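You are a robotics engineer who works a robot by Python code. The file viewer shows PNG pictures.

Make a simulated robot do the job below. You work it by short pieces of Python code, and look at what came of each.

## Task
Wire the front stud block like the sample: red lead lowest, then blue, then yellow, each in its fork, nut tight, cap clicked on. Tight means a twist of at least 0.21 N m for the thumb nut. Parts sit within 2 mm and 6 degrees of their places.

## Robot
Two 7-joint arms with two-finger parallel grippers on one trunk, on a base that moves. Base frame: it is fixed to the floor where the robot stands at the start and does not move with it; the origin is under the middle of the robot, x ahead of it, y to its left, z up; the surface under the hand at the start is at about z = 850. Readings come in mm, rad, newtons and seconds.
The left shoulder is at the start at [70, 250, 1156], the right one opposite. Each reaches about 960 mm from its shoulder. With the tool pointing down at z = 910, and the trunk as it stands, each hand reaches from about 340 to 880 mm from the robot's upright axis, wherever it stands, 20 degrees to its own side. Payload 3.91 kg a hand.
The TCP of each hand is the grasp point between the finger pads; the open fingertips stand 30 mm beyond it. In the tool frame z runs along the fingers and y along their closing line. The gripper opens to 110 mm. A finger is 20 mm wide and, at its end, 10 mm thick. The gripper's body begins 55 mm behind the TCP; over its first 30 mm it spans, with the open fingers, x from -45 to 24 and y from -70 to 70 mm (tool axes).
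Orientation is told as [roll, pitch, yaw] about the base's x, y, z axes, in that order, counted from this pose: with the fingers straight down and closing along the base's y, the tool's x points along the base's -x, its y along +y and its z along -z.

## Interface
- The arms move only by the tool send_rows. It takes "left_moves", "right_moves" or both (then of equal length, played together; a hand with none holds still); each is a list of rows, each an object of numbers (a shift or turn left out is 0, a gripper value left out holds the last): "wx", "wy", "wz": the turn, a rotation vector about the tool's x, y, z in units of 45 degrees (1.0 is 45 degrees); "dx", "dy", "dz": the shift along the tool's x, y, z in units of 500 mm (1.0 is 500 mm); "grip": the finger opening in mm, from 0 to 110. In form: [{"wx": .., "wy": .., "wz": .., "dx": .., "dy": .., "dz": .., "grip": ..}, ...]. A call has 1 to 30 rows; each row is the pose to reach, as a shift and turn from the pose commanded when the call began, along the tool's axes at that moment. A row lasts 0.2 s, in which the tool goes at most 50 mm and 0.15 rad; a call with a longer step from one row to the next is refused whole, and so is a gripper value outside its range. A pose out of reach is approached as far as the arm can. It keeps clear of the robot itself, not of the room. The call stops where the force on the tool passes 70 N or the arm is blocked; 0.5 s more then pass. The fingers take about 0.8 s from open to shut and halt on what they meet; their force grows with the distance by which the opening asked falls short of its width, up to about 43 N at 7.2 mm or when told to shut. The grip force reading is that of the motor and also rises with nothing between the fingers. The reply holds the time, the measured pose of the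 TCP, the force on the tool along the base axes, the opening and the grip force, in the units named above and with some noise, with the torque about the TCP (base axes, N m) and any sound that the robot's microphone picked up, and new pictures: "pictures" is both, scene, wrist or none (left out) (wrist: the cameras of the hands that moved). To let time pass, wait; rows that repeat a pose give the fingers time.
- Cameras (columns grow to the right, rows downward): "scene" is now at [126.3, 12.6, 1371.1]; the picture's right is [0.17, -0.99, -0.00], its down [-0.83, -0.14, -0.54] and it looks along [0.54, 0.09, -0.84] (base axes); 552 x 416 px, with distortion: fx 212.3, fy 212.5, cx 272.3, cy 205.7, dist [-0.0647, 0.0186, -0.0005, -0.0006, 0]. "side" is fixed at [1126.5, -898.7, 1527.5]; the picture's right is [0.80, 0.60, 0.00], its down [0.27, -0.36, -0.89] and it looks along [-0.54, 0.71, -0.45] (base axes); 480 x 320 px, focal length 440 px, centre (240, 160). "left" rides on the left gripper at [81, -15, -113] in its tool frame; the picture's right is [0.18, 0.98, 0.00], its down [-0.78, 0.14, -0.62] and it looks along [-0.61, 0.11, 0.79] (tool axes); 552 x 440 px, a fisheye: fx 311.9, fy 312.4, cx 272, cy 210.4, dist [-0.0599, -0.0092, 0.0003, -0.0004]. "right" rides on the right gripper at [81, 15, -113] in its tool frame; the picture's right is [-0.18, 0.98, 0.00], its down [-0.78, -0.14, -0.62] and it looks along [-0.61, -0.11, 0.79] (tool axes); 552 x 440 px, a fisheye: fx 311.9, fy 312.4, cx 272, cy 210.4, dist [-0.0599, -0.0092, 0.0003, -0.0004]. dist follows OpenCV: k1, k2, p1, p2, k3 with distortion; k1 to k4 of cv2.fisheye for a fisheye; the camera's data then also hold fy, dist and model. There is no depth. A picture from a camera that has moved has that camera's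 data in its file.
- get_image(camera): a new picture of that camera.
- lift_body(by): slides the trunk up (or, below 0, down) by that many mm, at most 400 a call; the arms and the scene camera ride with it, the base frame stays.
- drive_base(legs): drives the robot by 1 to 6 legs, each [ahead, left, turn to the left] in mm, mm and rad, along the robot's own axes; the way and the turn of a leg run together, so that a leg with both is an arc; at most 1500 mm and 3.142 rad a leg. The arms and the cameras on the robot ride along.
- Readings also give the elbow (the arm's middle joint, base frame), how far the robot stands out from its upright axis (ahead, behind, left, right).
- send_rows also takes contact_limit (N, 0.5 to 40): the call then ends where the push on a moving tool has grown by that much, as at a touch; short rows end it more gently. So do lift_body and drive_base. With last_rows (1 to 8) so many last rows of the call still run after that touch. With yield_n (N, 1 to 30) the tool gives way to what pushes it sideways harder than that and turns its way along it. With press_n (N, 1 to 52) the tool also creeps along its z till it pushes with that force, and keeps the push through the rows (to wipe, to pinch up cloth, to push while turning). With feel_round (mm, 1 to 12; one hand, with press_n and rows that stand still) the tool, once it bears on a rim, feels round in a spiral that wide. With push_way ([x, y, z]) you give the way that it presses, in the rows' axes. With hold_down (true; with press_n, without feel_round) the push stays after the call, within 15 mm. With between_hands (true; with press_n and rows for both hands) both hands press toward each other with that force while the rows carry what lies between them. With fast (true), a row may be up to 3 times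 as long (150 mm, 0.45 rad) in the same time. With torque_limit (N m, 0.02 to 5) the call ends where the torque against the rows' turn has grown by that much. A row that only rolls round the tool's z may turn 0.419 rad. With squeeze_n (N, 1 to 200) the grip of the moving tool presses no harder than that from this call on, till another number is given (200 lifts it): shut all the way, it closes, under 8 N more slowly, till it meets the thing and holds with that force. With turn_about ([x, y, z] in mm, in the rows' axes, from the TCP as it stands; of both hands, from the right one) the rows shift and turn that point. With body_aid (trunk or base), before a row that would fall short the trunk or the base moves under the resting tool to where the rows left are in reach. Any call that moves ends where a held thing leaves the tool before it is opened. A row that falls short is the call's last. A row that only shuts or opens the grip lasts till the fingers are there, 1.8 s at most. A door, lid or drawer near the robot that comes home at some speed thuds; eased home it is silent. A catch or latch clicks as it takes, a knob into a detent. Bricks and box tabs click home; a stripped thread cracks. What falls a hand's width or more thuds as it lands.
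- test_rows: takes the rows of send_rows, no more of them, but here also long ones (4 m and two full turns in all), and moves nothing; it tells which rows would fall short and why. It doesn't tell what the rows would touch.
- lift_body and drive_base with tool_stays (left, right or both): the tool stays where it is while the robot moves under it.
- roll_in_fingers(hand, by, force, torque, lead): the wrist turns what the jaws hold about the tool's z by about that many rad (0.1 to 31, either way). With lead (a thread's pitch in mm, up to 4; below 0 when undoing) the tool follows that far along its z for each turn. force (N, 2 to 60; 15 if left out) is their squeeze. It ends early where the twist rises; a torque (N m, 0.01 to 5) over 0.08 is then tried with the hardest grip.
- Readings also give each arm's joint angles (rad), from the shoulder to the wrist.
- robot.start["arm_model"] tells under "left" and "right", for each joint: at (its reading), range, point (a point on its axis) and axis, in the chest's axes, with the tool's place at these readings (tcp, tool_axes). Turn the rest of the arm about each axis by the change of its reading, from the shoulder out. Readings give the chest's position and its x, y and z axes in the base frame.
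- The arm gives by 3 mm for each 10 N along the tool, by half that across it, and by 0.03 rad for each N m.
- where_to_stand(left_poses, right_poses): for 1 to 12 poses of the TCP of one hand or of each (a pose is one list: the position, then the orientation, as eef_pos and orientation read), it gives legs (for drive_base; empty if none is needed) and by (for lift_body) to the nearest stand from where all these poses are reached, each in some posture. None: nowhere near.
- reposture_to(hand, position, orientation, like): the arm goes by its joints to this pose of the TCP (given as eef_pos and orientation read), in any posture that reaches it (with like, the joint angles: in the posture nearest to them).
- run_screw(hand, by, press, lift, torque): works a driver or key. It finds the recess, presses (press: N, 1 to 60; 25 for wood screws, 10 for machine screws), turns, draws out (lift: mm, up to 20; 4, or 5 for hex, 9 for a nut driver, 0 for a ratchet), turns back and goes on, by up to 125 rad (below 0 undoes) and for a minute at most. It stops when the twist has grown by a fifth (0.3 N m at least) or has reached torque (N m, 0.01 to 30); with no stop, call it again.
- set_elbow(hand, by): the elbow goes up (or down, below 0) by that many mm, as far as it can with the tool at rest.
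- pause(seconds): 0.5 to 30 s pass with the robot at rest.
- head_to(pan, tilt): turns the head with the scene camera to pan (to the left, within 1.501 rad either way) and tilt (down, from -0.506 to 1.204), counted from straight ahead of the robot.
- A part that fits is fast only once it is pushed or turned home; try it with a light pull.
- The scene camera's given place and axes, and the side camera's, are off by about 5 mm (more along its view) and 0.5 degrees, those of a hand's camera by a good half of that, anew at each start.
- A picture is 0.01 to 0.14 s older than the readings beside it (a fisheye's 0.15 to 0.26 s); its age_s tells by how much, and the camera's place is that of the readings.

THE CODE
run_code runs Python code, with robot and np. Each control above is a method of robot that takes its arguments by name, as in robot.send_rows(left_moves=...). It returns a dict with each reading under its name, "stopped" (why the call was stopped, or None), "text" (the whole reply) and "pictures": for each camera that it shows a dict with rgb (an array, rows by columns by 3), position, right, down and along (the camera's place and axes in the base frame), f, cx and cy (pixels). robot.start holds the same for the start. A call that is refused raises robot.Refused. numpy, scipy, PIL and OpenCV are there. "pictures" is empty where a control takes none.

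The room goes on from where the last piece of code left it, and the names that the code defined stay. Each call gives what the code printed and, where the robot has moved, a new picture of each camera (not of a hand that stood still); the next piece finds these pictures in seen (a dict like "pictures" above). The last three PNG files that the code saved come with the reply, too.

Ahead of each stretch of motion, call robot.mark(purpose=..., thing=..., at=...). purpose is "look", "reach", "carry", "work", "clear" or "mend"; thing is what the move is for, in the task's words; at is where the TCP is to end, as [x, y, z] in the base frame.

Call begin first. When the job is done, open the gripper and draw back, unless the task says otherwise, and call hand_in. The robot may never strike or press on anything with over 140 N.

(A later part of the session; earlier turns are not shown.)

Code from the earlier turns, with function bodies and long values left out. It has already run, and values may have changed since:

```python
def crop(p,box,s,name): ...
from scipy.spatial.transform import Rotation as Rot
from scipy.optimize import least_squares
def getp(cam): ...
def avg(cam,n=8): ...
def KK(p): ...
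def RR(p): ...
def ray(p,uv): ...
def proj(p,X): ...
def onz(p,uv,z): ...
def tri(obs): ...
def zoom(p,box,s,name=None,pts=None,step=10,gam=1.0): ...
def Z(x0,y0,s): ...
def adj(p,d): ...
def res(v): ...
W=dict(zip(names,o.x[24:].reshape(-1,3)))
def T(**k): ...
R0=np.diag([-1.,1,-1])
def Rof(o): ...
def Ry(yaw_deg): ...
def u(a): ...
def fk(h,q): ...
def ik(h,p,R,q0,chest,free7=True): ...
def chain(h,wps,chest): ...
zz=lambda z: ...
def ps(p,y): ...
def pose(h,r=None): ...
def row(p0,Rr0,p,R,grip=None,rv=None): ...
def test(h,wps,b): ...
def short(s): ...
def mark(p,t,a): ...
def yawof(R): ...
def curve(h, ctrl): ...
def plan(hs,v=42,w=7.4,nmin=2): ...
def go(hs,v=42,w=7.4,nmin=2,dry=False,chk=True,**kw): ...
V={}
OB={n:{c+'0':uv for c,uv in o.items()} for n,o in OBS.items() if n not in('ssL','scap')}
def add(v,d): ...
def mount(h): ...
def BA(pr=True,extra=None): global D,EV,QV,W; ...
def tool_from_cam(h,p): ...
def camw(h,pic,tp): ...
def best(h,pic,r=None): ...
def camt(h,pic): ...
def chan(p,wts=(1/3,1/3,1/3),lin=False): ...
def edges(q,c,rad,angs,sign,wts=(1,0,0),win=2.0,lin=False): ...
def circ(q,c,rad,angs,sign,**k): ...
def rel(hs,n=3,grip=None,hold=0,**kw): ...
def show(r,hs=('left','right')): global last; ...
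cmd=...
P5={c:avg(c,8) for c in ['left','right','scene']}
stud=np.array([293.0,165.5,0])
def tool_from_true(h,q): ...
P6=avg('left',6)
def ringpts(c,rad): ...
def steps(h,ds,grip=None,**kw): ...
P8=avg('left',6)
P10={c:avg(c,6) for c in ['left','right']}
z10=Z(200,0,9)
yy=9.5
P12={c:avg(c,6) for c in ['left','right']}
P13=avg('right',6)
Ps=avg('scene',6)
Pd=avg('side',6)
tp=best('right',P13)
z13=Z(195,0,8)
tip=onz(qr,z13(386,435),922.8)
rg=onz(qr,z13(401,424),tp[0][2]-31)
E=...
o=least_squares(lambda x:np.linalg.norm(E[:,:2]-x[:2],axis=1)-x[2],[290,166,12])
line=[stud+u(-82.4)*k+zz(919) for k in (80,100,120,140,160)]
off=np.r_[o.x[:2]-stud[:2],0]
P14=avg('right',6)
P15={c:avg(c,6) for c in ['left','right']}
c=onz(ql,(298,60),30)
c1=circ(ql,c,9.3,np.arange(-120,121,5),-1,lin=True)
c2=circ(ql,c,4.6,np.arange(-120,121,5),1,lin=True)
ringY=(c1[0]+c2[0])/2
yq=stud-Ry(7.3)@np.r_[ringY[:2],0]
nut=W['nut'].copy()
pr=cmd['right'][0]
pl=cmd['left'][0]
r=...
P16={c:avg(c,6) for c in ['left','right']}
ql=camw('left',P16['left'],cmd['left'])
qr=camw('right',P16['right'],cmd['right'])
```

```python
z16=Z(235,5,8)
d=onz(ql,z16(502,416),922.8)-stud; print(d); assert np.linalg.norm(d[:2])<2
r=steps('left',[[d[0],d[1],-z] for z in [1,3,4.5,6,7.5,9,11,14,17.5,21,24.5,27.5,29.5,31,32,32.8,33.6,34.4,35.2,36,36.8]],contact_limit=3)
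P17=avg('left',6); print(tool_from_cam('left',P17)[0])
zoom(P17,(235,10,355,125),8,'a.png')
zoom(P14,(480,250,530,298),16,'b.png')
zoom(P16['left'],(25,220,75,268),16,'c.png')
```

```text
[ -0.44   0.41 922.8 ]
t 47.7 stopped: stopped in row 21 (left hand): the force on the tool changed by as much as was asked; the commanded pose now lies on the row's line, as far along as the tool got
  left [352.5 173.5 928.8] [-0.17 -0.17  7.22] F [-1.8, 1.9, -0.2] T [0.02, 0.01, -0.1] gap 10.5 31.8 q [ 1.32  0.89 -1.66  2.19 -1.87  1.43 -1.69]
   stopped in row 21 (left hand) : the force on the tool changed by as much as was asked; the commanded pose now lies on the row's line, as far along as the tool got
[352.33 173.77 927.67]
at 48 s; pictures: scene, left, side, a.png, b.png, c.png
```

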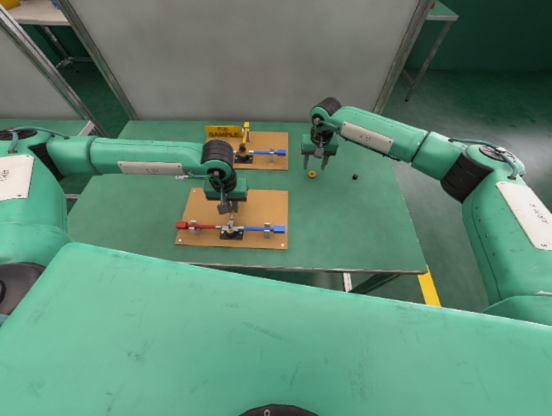

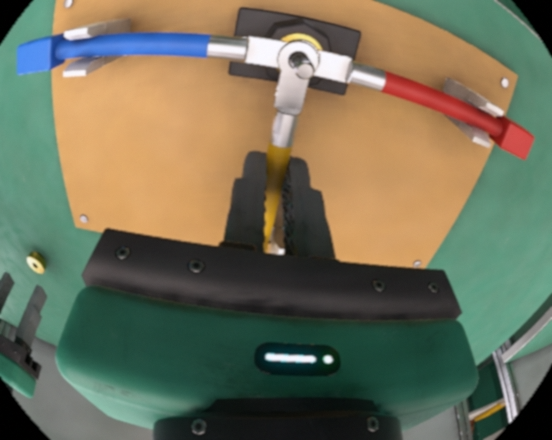

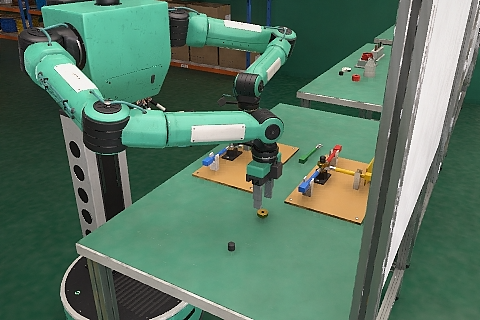

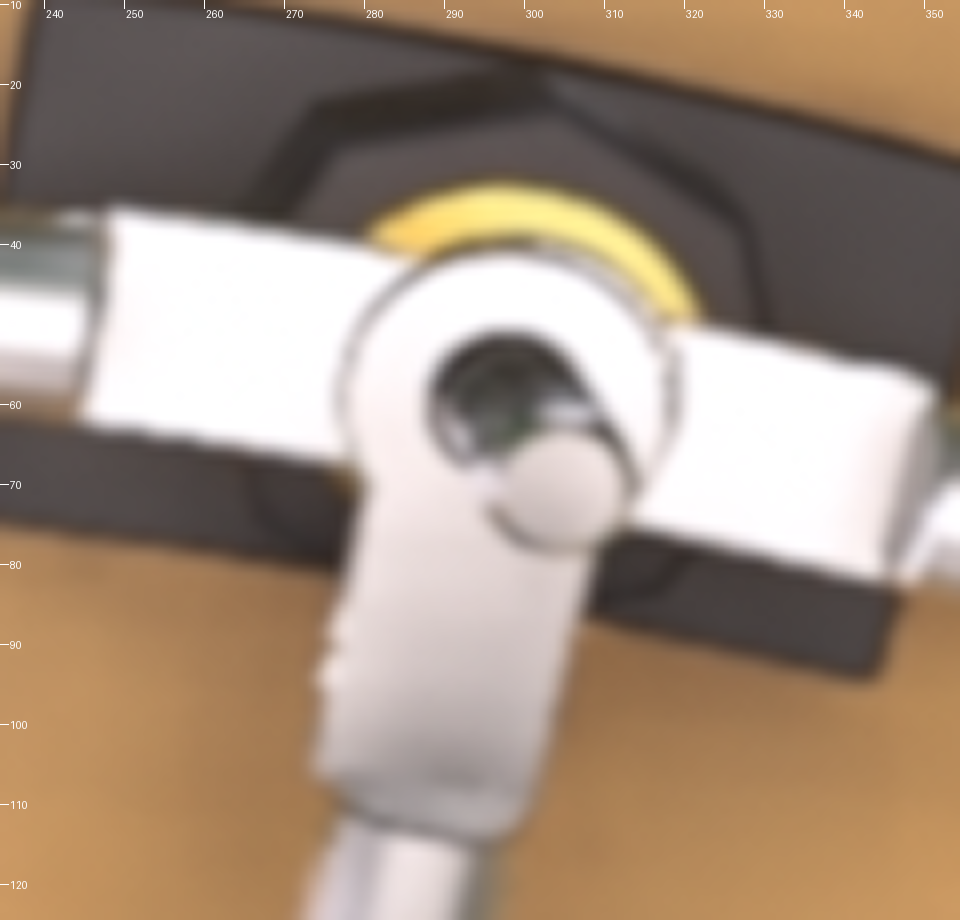

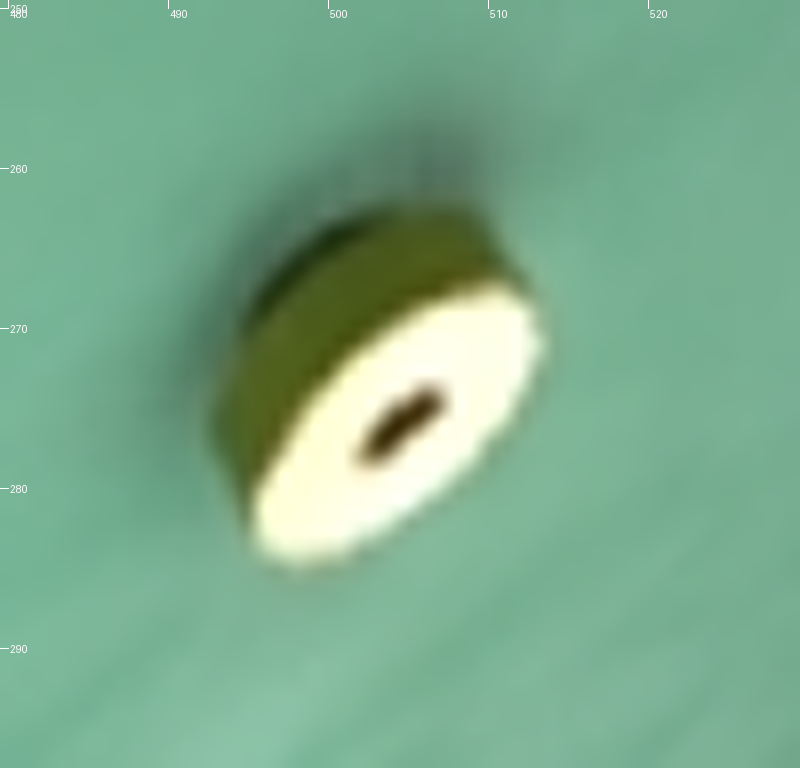

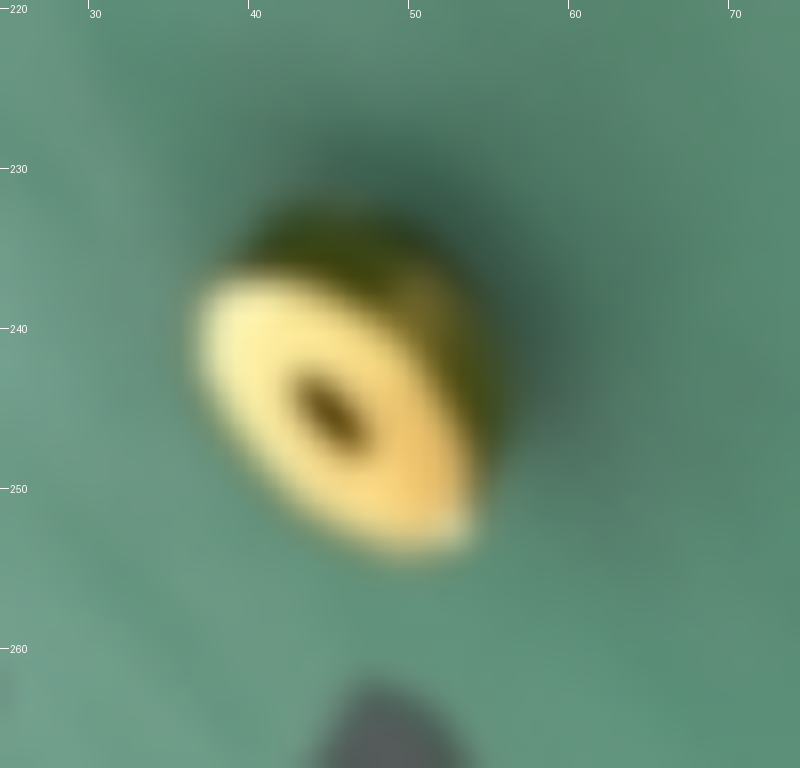

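```python
cmd['left']=best('left',P17)
mark('clear','yellow lead',cmd['left'][0]+zz(60))
r=steps('left',[[0,0,0]],grip=38)
P18=avg('left',6); zoom(P18,(205,15,385,260),4,'a.png')
qt=camt('right',P14)
rc=onz(qt,z13(401,424),31); print('ring',rc)
for z in (24,26,28): print('red end',z,onz(qt,z13(330,28),z)-rc)
for z in (19,21,23,25,27): print('blue top edge',z,onz(qt,z13(470,869),z)-rc)
print('blue lug corners',onz(qt,[z13(374,852),z13(604,806)],31)-rc, 'red lug corners',onz(qt,[z13(216,58)],34.7)-rc)
z15=Z(185,0,4); qt=camt('right',P15['right'])
for z in (25,27,29): print('barrel sides',z,onz(qt,[z15(247,500),z15(343,485)],z)-rc,'cable',onz(qt,[z15(273,600),z15(372,590)],z)[:,1]-rc[1])
# nut
qr=camw('right',P16['right'],cmd['right'])
n1=circ(qr,nut+zz(863.7),15,np.arange(0,360,6),-1,wts=(1,0,0),lin=True); n2=circ(qr,n1[0],4.6,np.arange(0,360,6),1,wts=(1,0,0),lin=True); print(n1,n2)
qn=adj(P14,D['right']); c=onz(qn,Z(480,250,16)(402,425),863.7)
zoom(P14,(480,250,530,298),16,'b.png',pts=proj(qn,np.r_[ringpts(c,15),ringpts(c-zz(9),15),ringpts(c-zz(14),9)]))
```

```text
t 49.0 stopped: None
  left [352.  173.8 928.3] [-0.23 -0.17  7.22] F [0.2, -0.2, 0.4] T [0.0, -0.02, 0.03] gap 38.3 0.0 q [ 1.32  0.89 -1.66  2.19 -1.87  1.43 -1.69]
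   left_mean force : [-0.08, 0.23, 0.18]
   right_mean force : [0.03, 0.07, -0.04]
ring [63.75 -0.08 31.  ]
red end 24 [24.51  1.66 -7.  ]
red end 26 [24.6   1.44 -5.  ]
red end 28 [24.7   1.23 -3.  ]
blue top edge 19 [-24.13  -0.14 -12.  ]
blue top edge 21 [-24.78  -0.39 -10.  ]
blue top edge 23 [-25.44  -0.64  -8.  ]
blue top edge 25 [-26.09  -0.89  -6.  ]
blue top edge 27 [-26.74  -1.14  -4.  ]
blue lug corners [[-25.84  -7.03   0.  ]
 [-25.54   6.9    0.  ]] red lug corners [24.76 -6.13  3.7 ]
barrel sides 25 [[-33.55  -5.76  -6.  ]
 [-33.75   5.58  -6.  ]] cable [-5.49  6.55]
barrel sides 27 [[-34.31  -6.09  -4.  ]
 [-34.51   5.42  -4.  ]] cable [-5.81  6.41]
barrel sides 29 [[-35.07  -6.41  -2.  ]
 [-35.28   5.27  -2.  ]] cable [-6.13  6.27]
(array([576.33, -63.24, 863.7 ]), np.float64(14.26), np.float64(0.232)) (array([576.49, -63.16, 863.7 ]), np.float64(4.875), np.float64(0.082))
at 49 s; pictures: scene, left, side, a.png, b.png
```

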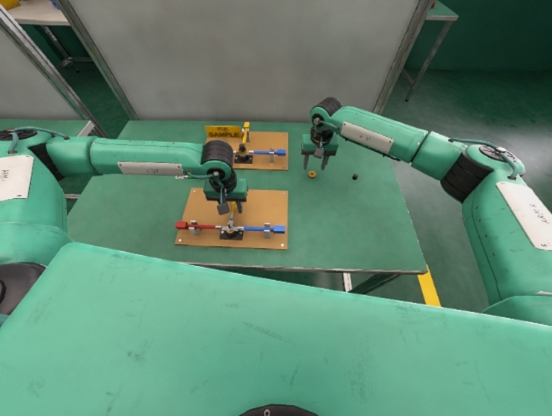

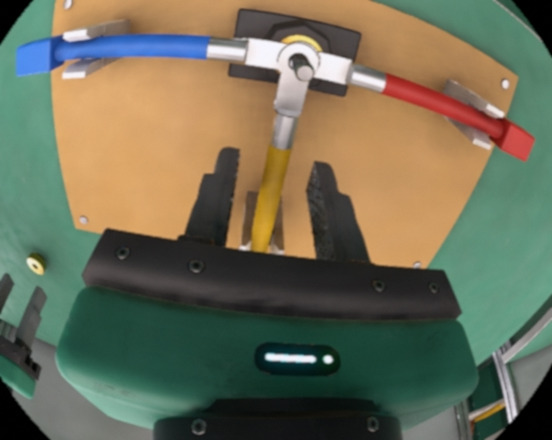

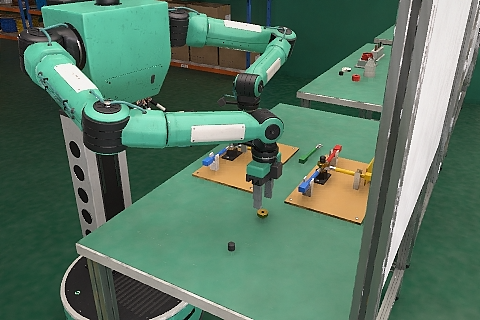

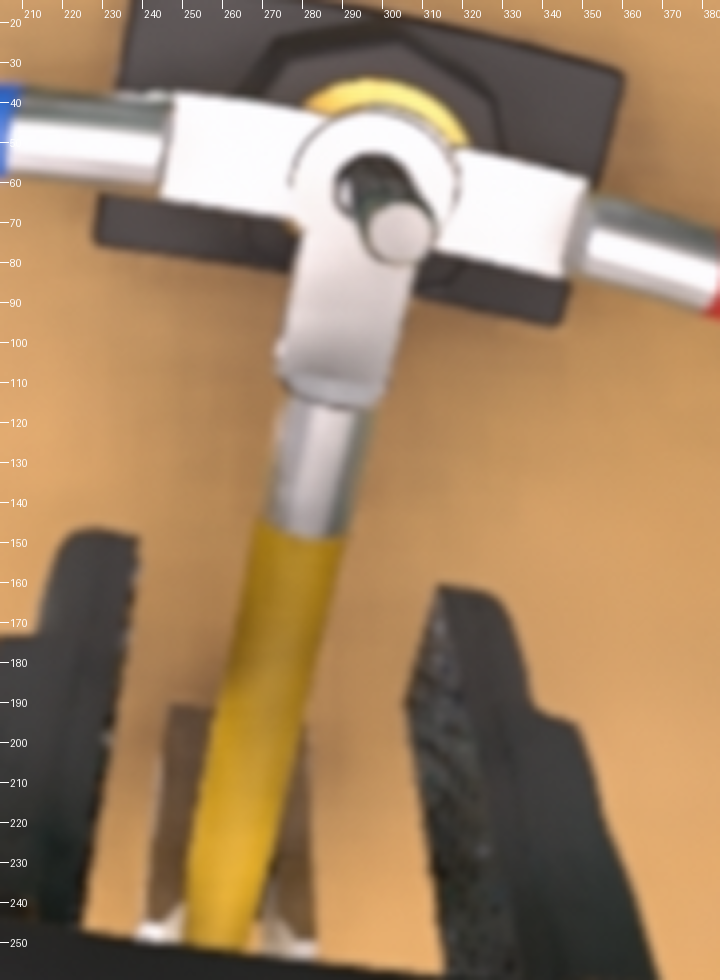

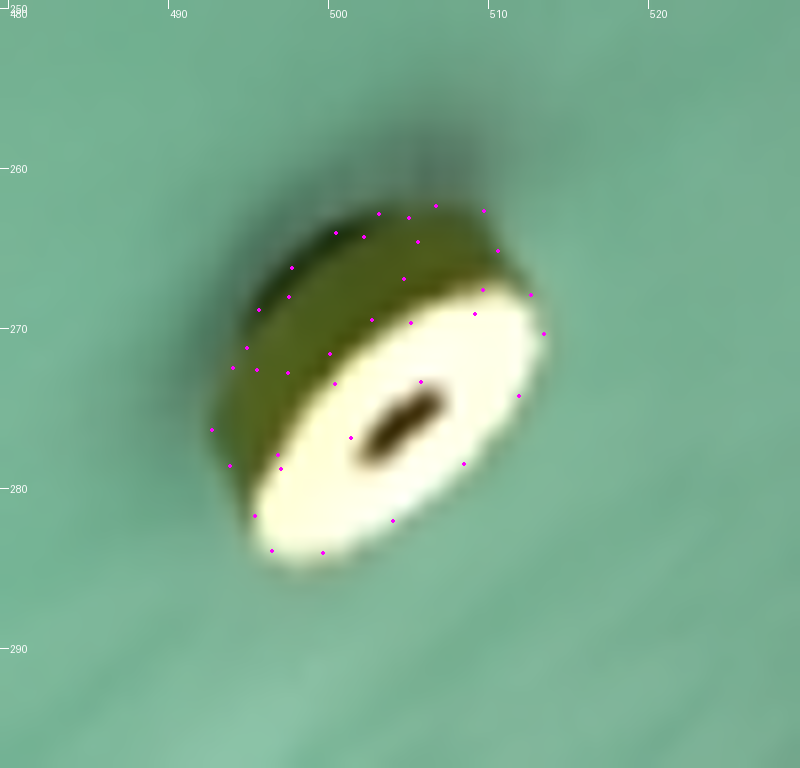

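```python
nutp=np.array([576.45,-63.2,886.0]); pl=cmd['left'][0]
mark('reach','thumb nut',nutp)
r=go({'left':([(pl+zz(30),7.2),(pl+zz(95),7.2),([340,450,1030],7.2)],None),'right':([(nutp+zz(20),7.4),(nutp,7.4)],None)},v=40)
P19=avg('right',6); qt=camt('right',P19); print(tool_from_cam('right',P19)[0])
c=onz(qt,(272,172),23)
n1=circ(qt,c,14.5,np.arange(0,360,6),-1,wts=(1,0,0),lin=True); n2=circ(qt,n1[0],4.8,np.arange(0,360,6),1,wts=(1,0,0),lin=True); print(n1,n2)
zoom(P19,(195,120,350,225),7,'a.png',pts=proj(qt,np.r_[ringpts(np.array([0,0,23]),15),ringpts(np.array([0,0,23]),4.7)]))
zoom(avg('scene',6),(165,115,300,255),8,'b.png')
```

```text
t 51.7 stopped: None
  left [ 339.7  450.1 1029. ] [0.06 0.   7.73] F [-1.0, -1.1, 0.8] T [0.05, 0.01, 0.0] gap 38.3 0.1 q [ 1.4   1.55 -1.47  2.1  -1.61  1.51 -2.45]
  right [575.5 -64.3 886.7] [-0.06  0.17  7.33] F [-0.2, 0.2, 0.4] T [0.01, 0.0, -0.03] gap 52.3 0.0 q [ 1.3   0.27 -1.58  1.25 -1.79  1.41 -2.27]
[577.56 -62.46 887.08]
(array([ 0.14, -0.27, 23.  ]), np.float64(14.257), np.float64(0.219)) (array([-0.4 , -0.47, 23.  ]), np.float64(4.925), np.float64(0.091))
at 52 s; pictures: scene, right, left, side, a.png, b.png
```

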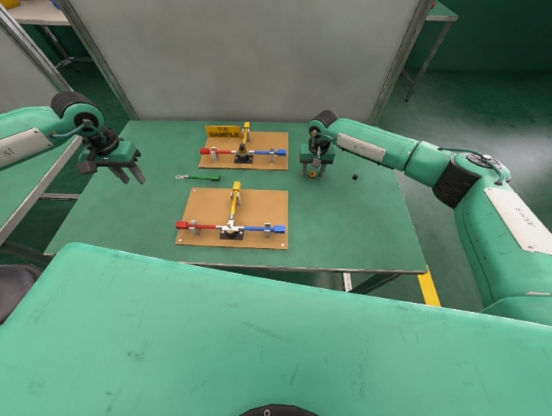

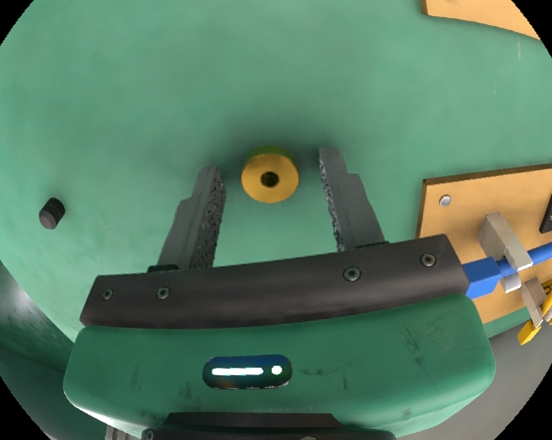

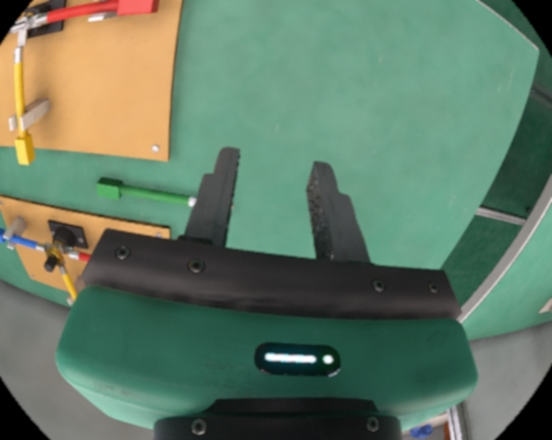

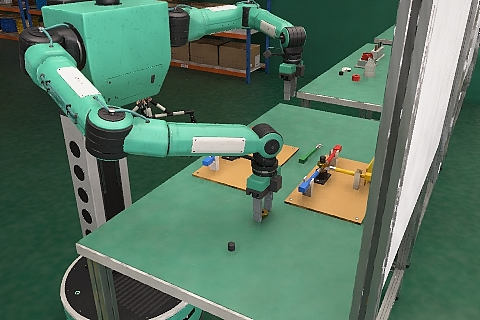

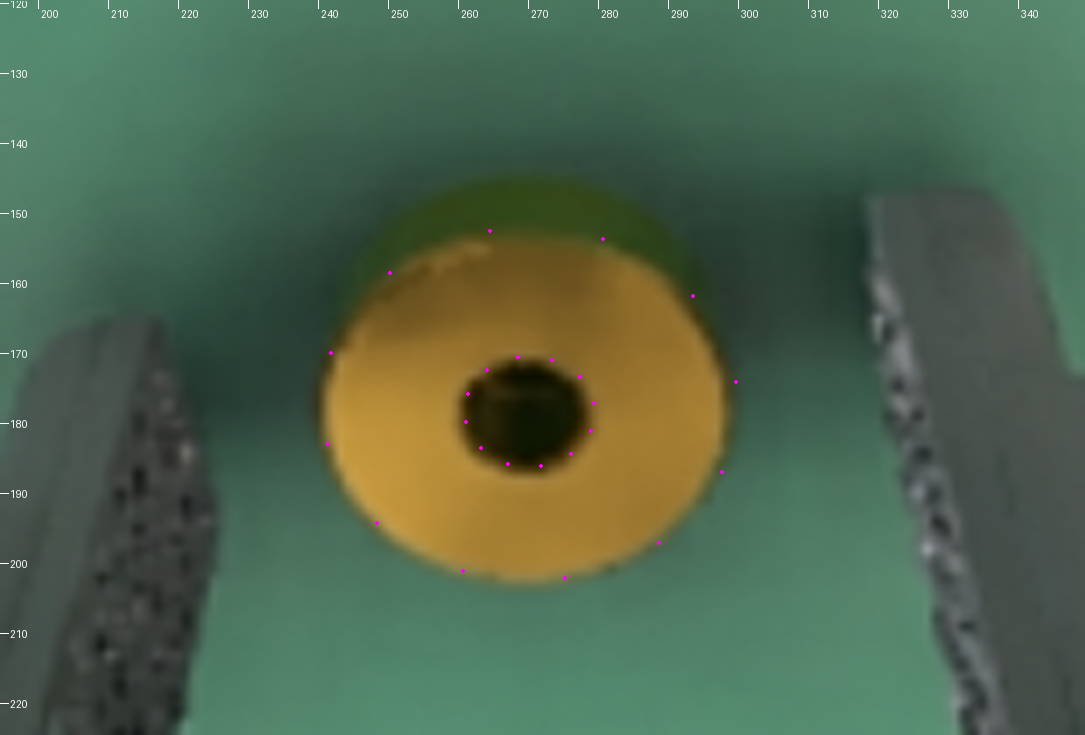

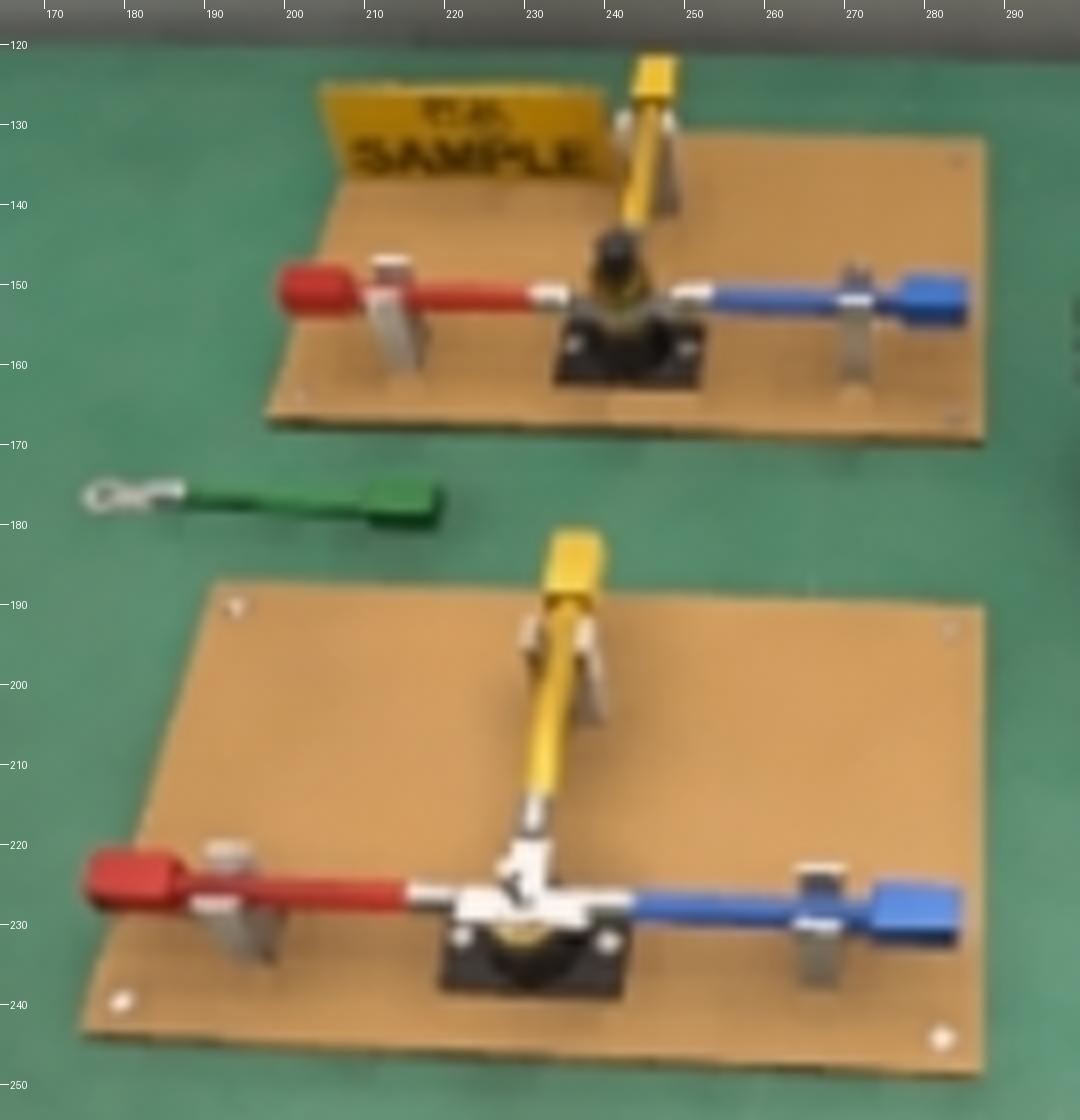

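```python
r=steps('right',[[0,0,0]],grip=0,squeeze_n=25)
P20=avg('right',6); qt=camt('right',P20); print(tool_from_cam('right',P20)[0])
nT=circ(qt,[0,0,23],4.8,np.arange(0,360,6),1,wts=(1,0,0),lin=True); print(nT)
assert 25<r['right_finger_gap']<31
pr=cmd['right'][0]; sR=np.array([292.0,165.7,0])
mark('carry','thumb nut',sR+zz(945))
r=go({'right':([(pr+zz(40),7.4),(pr+[-20,15,135],7.4),(sR+[10,-10,1025],7.4),(sR+zz(996),7.4)],None)},v=38)
P21=avg('right',8); qr=camw('right',P21,cmd['right']); print(tool_from_cam('right',P21)[0])
print(circ(camt('right',P21),[0,0,23],4.8,np.arange(0,360,6),1,wts=(1,0,0),lin=True))
zoom(P21,(205,95,335,215),8,'a.png',pts=proj(qr,np.r_[ringpts(sR+zz(889),12.5),ringpts(sR+zz(922.8),2.9),ringpts(sR+zz(900),9.3)]))
```

```text
t 52.8 stopped: None
  right [575.3 -64.7 886.7] [-0.17  0.06  7.28] F [-0.5, 1.0, -0.1] T [0.01, 0.01, -0.01] gap 28.9 23.6 q [ 1.3   0.27 -1.58  1.25 -1.79  1.41 -2.27]
   left_mean force : [-0.04, -0.01, 0.17]
   right_mean force : [-0.17, -0.07, 0.13]
[576.48 -63.64 885.29]
(array([-0.77, -0.22, 23.  ]), np.float64(4.925), np.float64(0.076))
t 56.0 stopped: None
  right [289.4 167.4 998. ] [0.17 0.11 7.22] F [-0.3, 0.9, -0.9] T [0.03, 0.01, 0.02] gap 28.9 23.8 q [ 1.39 -0.14 -1.58  1.71 -1.74  1.61 -1.42]
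[289.36 167.77 997.63]
(array([-0.85, -0.25, 23.  ]), np.float64(4.961), np.float64(0.085))
at 56 s; pictures: scene, right, side, a.png
```

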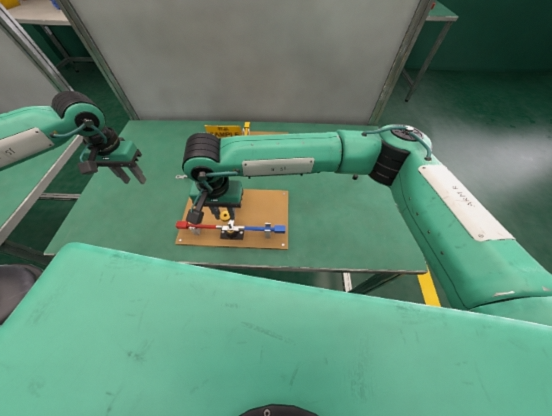

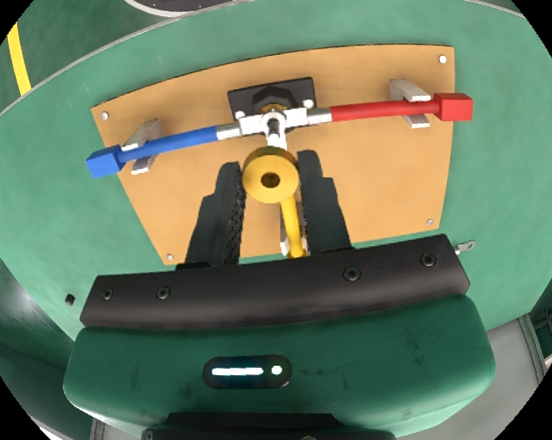

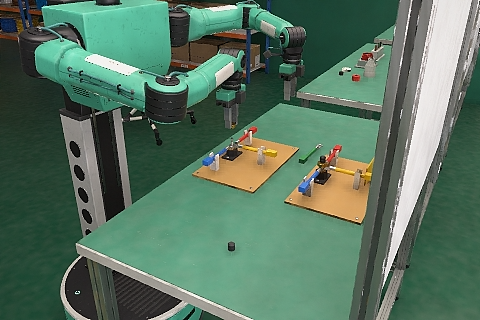

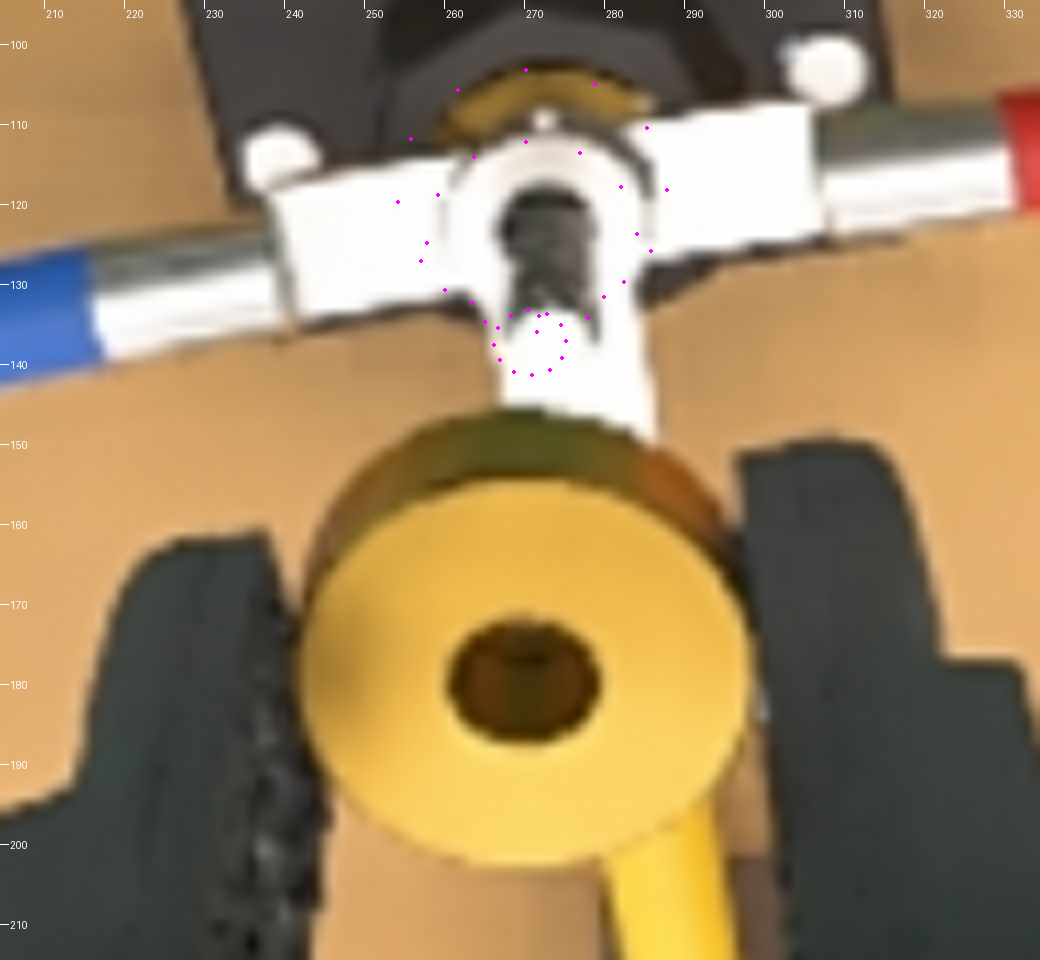

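```python
W.setdefault('fNL',W['fNR']+W['fFL']-W['fFR'])
def blob(p,uv,rad=9):
    im=p['rgbf']; m=(im[...,0]-im[...,2])/(im.sum(-1)+30)
    c=np.array(uv,float)
    for it in range(4):
        x,y=int(round(c[0])),int(round(c[1]))
        if x<rad or y<6 or x>551-rad or y>439-rad: return None
        y0=max(0,y-rad); w=m[y0:y+rad+1,x-rad:x+rad+1]; bg=np.percentile(w,70)
        g=im[y0:y+rad+1,x-rad:x+rad+1]; 
        a=np.clip((bg-w)/bg-.25,0,.55)*(g[...,1]<g[...,0]+8)
        Y,X=np.mgrid[y0:y+rad+1,x-rad:x+rad+1]; a=a*(np.hypot(X-c[0],Y-c[1])<rad-(2 if it>1 else 0))
        if a.sum()<2: return None
        c=np.array([(a*X).sum(),(a*Y).sum()])/a.sum()
    return c
new={'left5':(P5['left'],['fFL']),'left6':(P6,['fFL']),'left8':(P8,['fFL']),'right10':(P10['right'],['fFR']),'right12':(P12['right'],['fFR']),'right14':(P14,['fFR']),'right15':(P15['right'],['fFR','fNR']),'left16':(P16['left'],['fFR','fFL','fNL']),'left18':(P18,['fFR','fNL']),'right21':(P21,['fFR','fFL','fNL','fNR'])}
for v,(p,ns) in new.items():
    h=v.rstrip('0123456789'); V[v]=(h,p)
    for n in ns:
        pu=proj(adj(p,D[h]),W[n]); b=blob(p,pu); print(v,n,pu,b)
        if b is not None: add(v,{n:b})
z21=Z(205,95,8); z8=Z(245,15,8); z18=Z(205,15,4)
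add('right21',{'bsR':z21(281,160),'bsL':z21(827,70),'studtop':z21(554,343),'yr':z21(547,226)})
add('left8',{'studtop':z8(488,512)}); add('right12',{'studtop':z10(424,477)}); add('right14',{'studtop':z13(352,516)}); add('right15',{'studtop':z15(216,258)})
add('left16',{'studtop':z16(502,416)}); add('left18',{'studtop':z18(400,231)})
qq=adj(P8,D['left']); add('left8',{'seat':proj(qq,circ(qq,stud+zz(889),12.3,np.arange(-210,45,5),-1,wts=(1,0,0),lin=True)[0]),'bsR':proj(qq,circ(qq,W['bsR'],4,np.arange(0,360,10),-1,lin=True)[0])})
qq=adj(P14,D['right']); add('right14',{'seat':proj(qq,circ(qq,onz(qq,z13(414,408),889),12.5,np.r_[np.arange(-45,55,5),np.arange(140,225,5)],-1,wts=(1,0,0),lin=True,win=1.5)[0])})
BA(extra=lambda X:np.r_[[(X[k][2]-852.5)/1.5 for k in('rring','yring','gring','bring')],(X['seat']-X['studtop'])[:2]/.1,((X['bsR']+X['bsL'])/2-X['studtop'])[:2]/.2,[(X[k][2]-X['fFR'][2])/.3 for k in('fNR','fFL','fNL')],(X['bsR']-X['bsL'])[2]/.1])
```

```text
left5 fFL [109.81 182.2 ] [110.08 182.43]
left6 fFL [ 94.96 198.23] [ 97.57 199.76]
left8 fFL [ 77.21 221.25] [ 79.97 224.68]
right10 fFR [448.79 195.02] [447.8  194.51]
right12 fFR [453.83 200.12] [452.67 199.51]
right14 fFR [466.73 220.81] [467.47 219.4 ]
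right15 fFR [466.66 220.99] [467.28 219.79]
right15 fNR [255.14 254.85] [254.67 252.67]
left16 fFR [ 97.17 196.03] [ 97.68 196.02]
left16 fFL [406.1  240.67] [406.15 239.95]
left16 fNL [480.83  70.76] [480.99  70.37]
left18 fFR [ 82.1  219.74] [ 83.04 219.79]
left18 fNL [504.34  84.72] [504.95  83.68]
right21 fFR [165.81 260.34] [169.86 257.79]
right21 fFL [426.95 224.79] [429.91 222.21]
right21 fNL [439.58  61.47] [442.46  58.99]
right21 fNR [ 98.89 119.75] [104.19 115.56]
w 9.501914339498718
scene [-1.48  0.71 -8.49] [-0.59  0.    0.01]
side [0.23 3.35 5.17] [-0.07  0.09 -0.21]
left [-1.37 -1.6  -3.27] [ 0.02  0.09 -0.14]
right [ 1.26 -2.21  0.37] [ 0.2  -0.16 -0.18]
scene0 [ 0.04 -0.02  0.01] [-0.01  0.01  0.01]
left0 [ 0.65  0.1  -0.94] [-0.    0.02  0.03]
right0 [-0.09  0.69 -0.37] [-0.08  0.02  0.  ]
side0 [0. 0. 0.] [-0.  0. -0.]
scene1 [-0.   -0.02 -0.04] [ 0.01 -0.    0.  ]
left1 [ 0.36 -0.5   0.03] [ 0.05  0.04 -0.09]
right1 [ 0.02 -0.6   0.05] [ 0.09 -0.02 -0.01]
left2 [-0.22  0.06 -0.18] [-0.    0.03 -0.05]
right2 [-0.  0. -0.] [-0.  0.  0.]
left5 [0.16 0.5  0.63] [-0.05  0.03  0.  ]
right5 [ 0.58 -0.65 -1.41] [ 0.06  0.09 -0.04]
scene5 [-0.06  0.05 -0.  ] [-0.01 -0.01 -0.01]
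left6 [-1.17 -0.41 -0.59] [ 0.06 -0.06 -0.04]
left8 [-0.26 -2.01 -0.93] [-0.02 -0.07  0.06]
right10 [ 0.26 -0.25 -0.18] [ 0.02  0.03 -0.01]
right12 [ 1.03 -0.29  0.2 ] [0.02 0.02 0.01]
right14 [-0.59 -0.04  0.26] [-0.01 -0.07  0.05]
right15 [-0.79  0.18  0.37] [-0.   -0.03 -0.03]
left16 [ 0.41 -0.06  0.01] [ 0.02  0.06 -0.01]
left18 [0.07 0.15 0.39] [0.02 0.   0.05]
right21 [-1.97  1.96 -0.42] [-0.08 -0.2  -0.02]
fFR [471.32  29.04 857.14] [0.1  0.34 0.38 0.12 0.38 0.18 0.17 0.16 0.11 0.1  0.09 0.26 0.12 0.09 0.18 0.28]
fFL [429.22 345.88 857.14] [0.1  0.16 0.04 0.03 0.3  0.29 0.06 0.07 0.35 0.14 0.22]
fNR [280.93   4.19 857.01] [0.15 0.28 0.16 0.26 0.11 0.09 0.34]
sNR [597.73  45.65 857.41] [0.19 0.19 0.08 0.2  0.35]
sNL [555.36 362.33 857.38] [0.05 0.28 0.28 0.1  0.11]
sFR [787.21  70.27 857.11] [0.08 0.2  0.15]
nut [575.94 -63.67 863.32] [0.1  0.09 0.08 0.05 0.1  0.32 0.13]
cap [ 595.64 -225.57  857.12] [0.18 0.06 0.12 0.05 0.07 0.26 0.15 0.23]
yring [381.61 505.75 851.53] [0.24 0.36 0.28 0.25 0.04]
gring [484.59 436.83 851.85] [0.18 0.14 0.15 0.24]
rring [ 772.72 -196.98  850.53] [0.3  0.08 0.4  0.23 0.42 0.42 0.17]
bring [ 308.69 -288.73  850.18] [0.29 0.22 0.17 0.25 0.17]
studtop [291.53 166.79 923.66] [0.14 0.58 0.53 0.15 0.26 0.14 0.23 0.19 1.38 0.12 0.15 0.08 0.1  0.11]
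bsR [295.46 138.18 864.13] [0.13 0.24 0.1  0.21 0.18 0.26 0.29 0.09 0.1  0.19 0.11]
ssR [612.2  179.44 864.01] [0.25 0.11 0.17 0.18]
cFR [487.64  16.17 856.39] [0.43 0.31 0.26 0.17 0.18 0.19]
cFL [441.83 363.12 855.53] [0.03 0.22 0.13 0.14]
bsL [287.99 195.41 864.13] [0.48 0.08 0.12 0.27]
seat [291.54 166.74 887.68] [0.16 0.08 0.18 0.71 0.33 8.93 0.21]
fkRn [295.79  54.12 910.3 ] [0.06 0.23 0.3  0.16 0.34]
fkRf [317.75  56.96 910.17] [0.07 0.14 0.3  0.32 0.22 0.15]
fkLn [266.92 276.32 905.94] [0.14 0.17 0.08]
fkLf [288.38 278.71 907.2 ] [0.37 0.23 0.08]
fkFl [400.59 190.93 914.47] [0.27 0.14 0.2  0.34]
fkFr [403.92 169.47 913.92] [0.25 0.16 0.29 0.08]
fNL [239.39 321.04 857.13] [0.08 0.03 0.11]
[[ 1.7   1.21 -1.12  0.55  0.95 -0.74 -0.9  -0.55 -0.49  1.03 -0.86 -1.09  1.54]
 [-0.51  0.05  0.13 -0.41  0.29  0.51 -0.55  0.47 -0.63  0.23 -0.08  0.7   0.64]]
at 56 s; pictures: none, as the robot has not moved
```

```python
del OB['seat']['left8']
ex=lambda X:np.r_[[(X[k][2]-852.5)/1.5 for k in('rring','yring','gring','bring')],(X['seat']-X['studtop'])[:2]/.1,((X['bsR']+X['bsL'])/2-X['studtop'])[:2]/.2,[(X[k][2]-X['fFR'][2])/.3 for k in('fNR','fFL','fNL')],(X['bsR']-X['bsL'])[2]/.1]
BA(False,ex); print({k:W[k] for k in('studtop','seat','fFR','nut','cap')},D['right'])
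stud=W['studtop']*[1,1,0]; ZT=W['studtop'][2]
tp=tool_from_true('right',QV['right21']); eul=lambda R:np.degrees(Rot.from_matrix(R@R0.T).as_euler('xyz')); print(tp[0],eul(tp[1]))
nT=circ(camt('right',P21),[0,0,23],4.8,np.arange(0,360,6),1,wts=(1,0,0),lin=True)[0]; print(nT)
def locate(h,p,prior=None,extra={},pr=True):
    q0=camw(h,p,prior) if prior else adj(p,D[h]); ob=dict(extra)
    for n in ['fFR','fFL','fNL','fNR']:
        pu=proj(q0,W[n])
        if not(0<pu[0]<551 and 0<pu[1]<439): continue
        b=blob(p,pu)
        if b is not None and np.linalg.norm(b-pu)<8: ob.setdefault(n,b)
    ob={k:v for k,v in ob.items() if v is not None}
    f=lambda e:np.r_[np.concatenate([(proj(adj(q0,e),W[n])-uv)/.25 for n,uv in ob.items()]),e/np.array([1.5]*3+[.003]*3)]
    o=least_squares(f,np.zeros(6),x_scale=[1]*3+[.003]*3,loss='cauchy',f_scale=2); q=adj(q0,o.x); t=tool_from_true(h,q)
    if pr: print('located',t[0],eul(t[1]),{n:float(np.linalg.norm(proj(q,W[n])-uv).round(2)) for n,uv in ob.items()})
    return t,q
cmd['right']=tp
nq=stud-Ry(7.4)@np.r_[nT[:2],0]; assert np.linalg.norm((nq-tp[0])[:2])<6
r=go({'right':([(nq+zz(980),7.4),(nq+zz(ZT+37+4),7.4)],None)},v=15)
P22=avg('right',8); tp,qr=locate('right',P22,cmd['right']); print('bore-stud',tp[0]+tp[1]@(nT+[0,0,14])-W['studtop'])
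zoom(P22,(195,105,345,225),7,'a.png',pts=proj(qr,np.r_[ringpts(W['seat'],12.5),ringpts(stud+zz(900),9.3),[W['bsR'],W['bsL']]]))
```

```text
{'studtop': array([291.54, 166.79, 923.57]), 'seat': array([291.52, 166.79, 888.73]), 'fFR': array([471.34,  29.01, 857.13]), 'nut': array([575.97, -63.69, 863.34]), 'cap': array([ 595.69, -225.59,  857.14])} [ 1.28 -2.25  0.37  0.   -0.   -0.  ]
[290.68 165.23 999.25] [-0.03  0.11  7.32]
[-0.89 -0.36 23.  ]
t 57.3 stopped: None
  right [291.6 167.9 961.7] [0.23 0.11 7.22] F [1.0, -0.3, -0.2] T [0.01, 0.03, 0.02] gap 28.9 24.0 q [ 1.35 -0.14 -1.63  1.69 -1.79  1.56 -1.44]
located [291.63 168.53 960.79] [0.06 0.23 7.23] {'fFL': 5.06, 'fNL': 0.14, 'fNR': 0.04}
bore-stud [0.86 1.52 0.22]
at 57 s; pictures: scene, right, side, a.png
```

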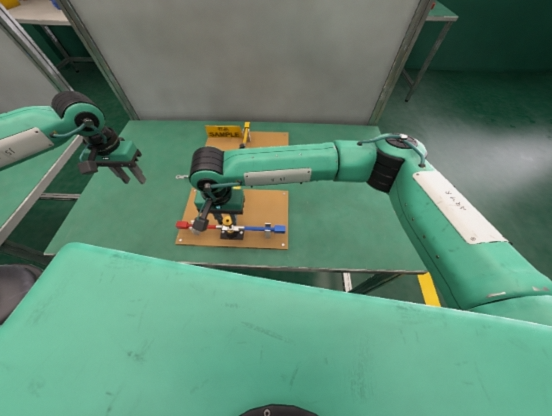

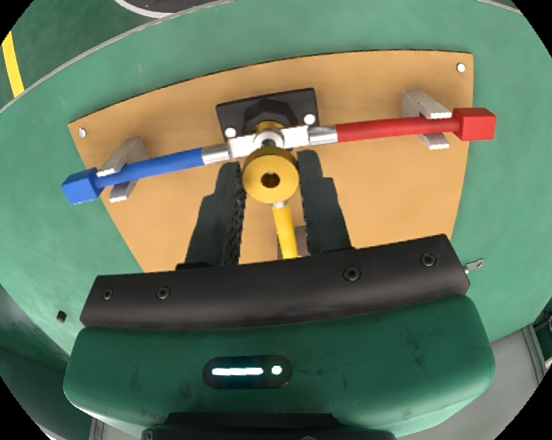

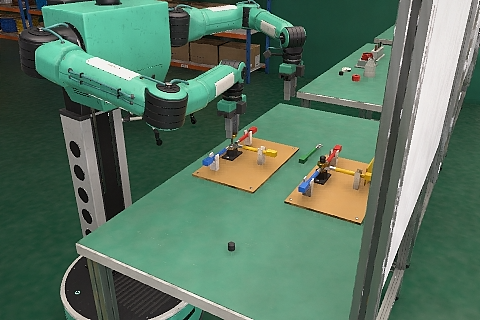

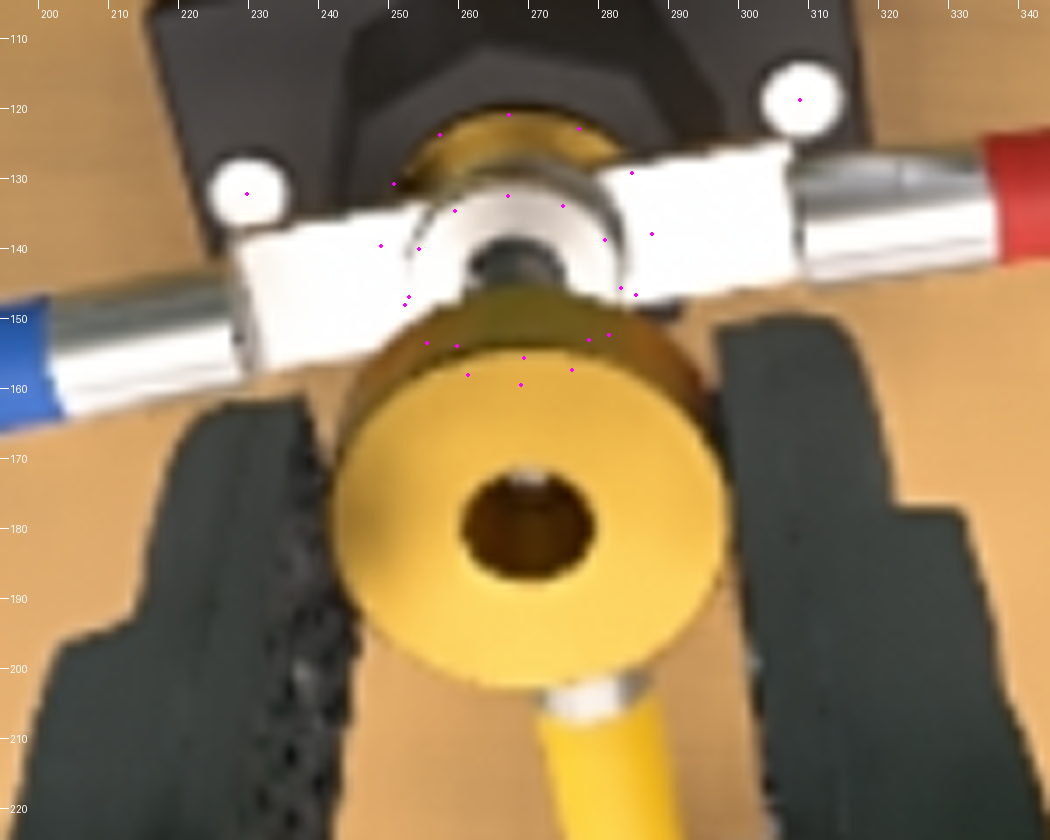

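```python
z22=Z(195,105,7)
tp,qr=locate('right',P22,cmd['right'],{'bsR':z22(249,193),'bsL':z22(802,99),'fFL':None}); d=W['studtop']-(tp[0]+tp[1]@(nT+[0,0,14])); print(d); assert np.linalg.norm(d[:2])<3
cmd['right']=tp
r=steps('right',[[d[0],d[1],-z] for z in np.r_[0,np.arange(1,23,1.2)]],contact_limit=4)
P23=avg('right',8); tp,qr=locate('right',P23,None,{'fFL':None,'fFR':None})
print(circ(camt('right',P23),[0,0,23],4.8,np.arange(0,360,6),1,wts=(1,0,0),lin=True)); print('bore-stud',tp[0]+tp[1]@(nT+[0,0,14])-W['studtop'])
zoom(P23,(195,105,345,225),7,'a.png',pts=proj(qr,np.r_[ringpts(W['seat'],12.5),ringpts(W['studtop'],2.9),[W['bsR'],W['bsL']]]))
```

```text
located [291.29 168.04 961.03] [0.18 0.02 7.24] {'bsR': 0.05, 'bsL': 0.06, 'fNL': 0.04, 'fNR': 0.06}
[-0.65 -1.13 -0.46]
t 62.1 stopped: stopped in row 20 (right hand): the force on the tool changed by as much as was asked; the commanded pose now lies on the row's line, as far along as the tool got
  right [291.4 167.3 941.4] [0.23 0.29 7.39] F [-1.7, 1.2, -0.2] T [0.01, 0.02, 0.03] gap 28.9 23.9 q [ 1.33 -0.14 -1.66  1.67 -1.82  1.53 -1.45]
   stopped in row 20 (right hand) : the force on the tool changed by as much as was asked; the commanded pose now lies on the row's line, as far along as the tool got
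located [291.17 166.94 939.34] [0.24 0.13 7.25] {'fNL': 0.04, 'fNR': 0.04}
(array([-1.21, -0.32, 23.  ]), np.float64(5.381), np.float64(0.393))
bore-stud [  0.45   0.06 -21.24]
at 62 s; pictures: scene, right, side, a.png
```

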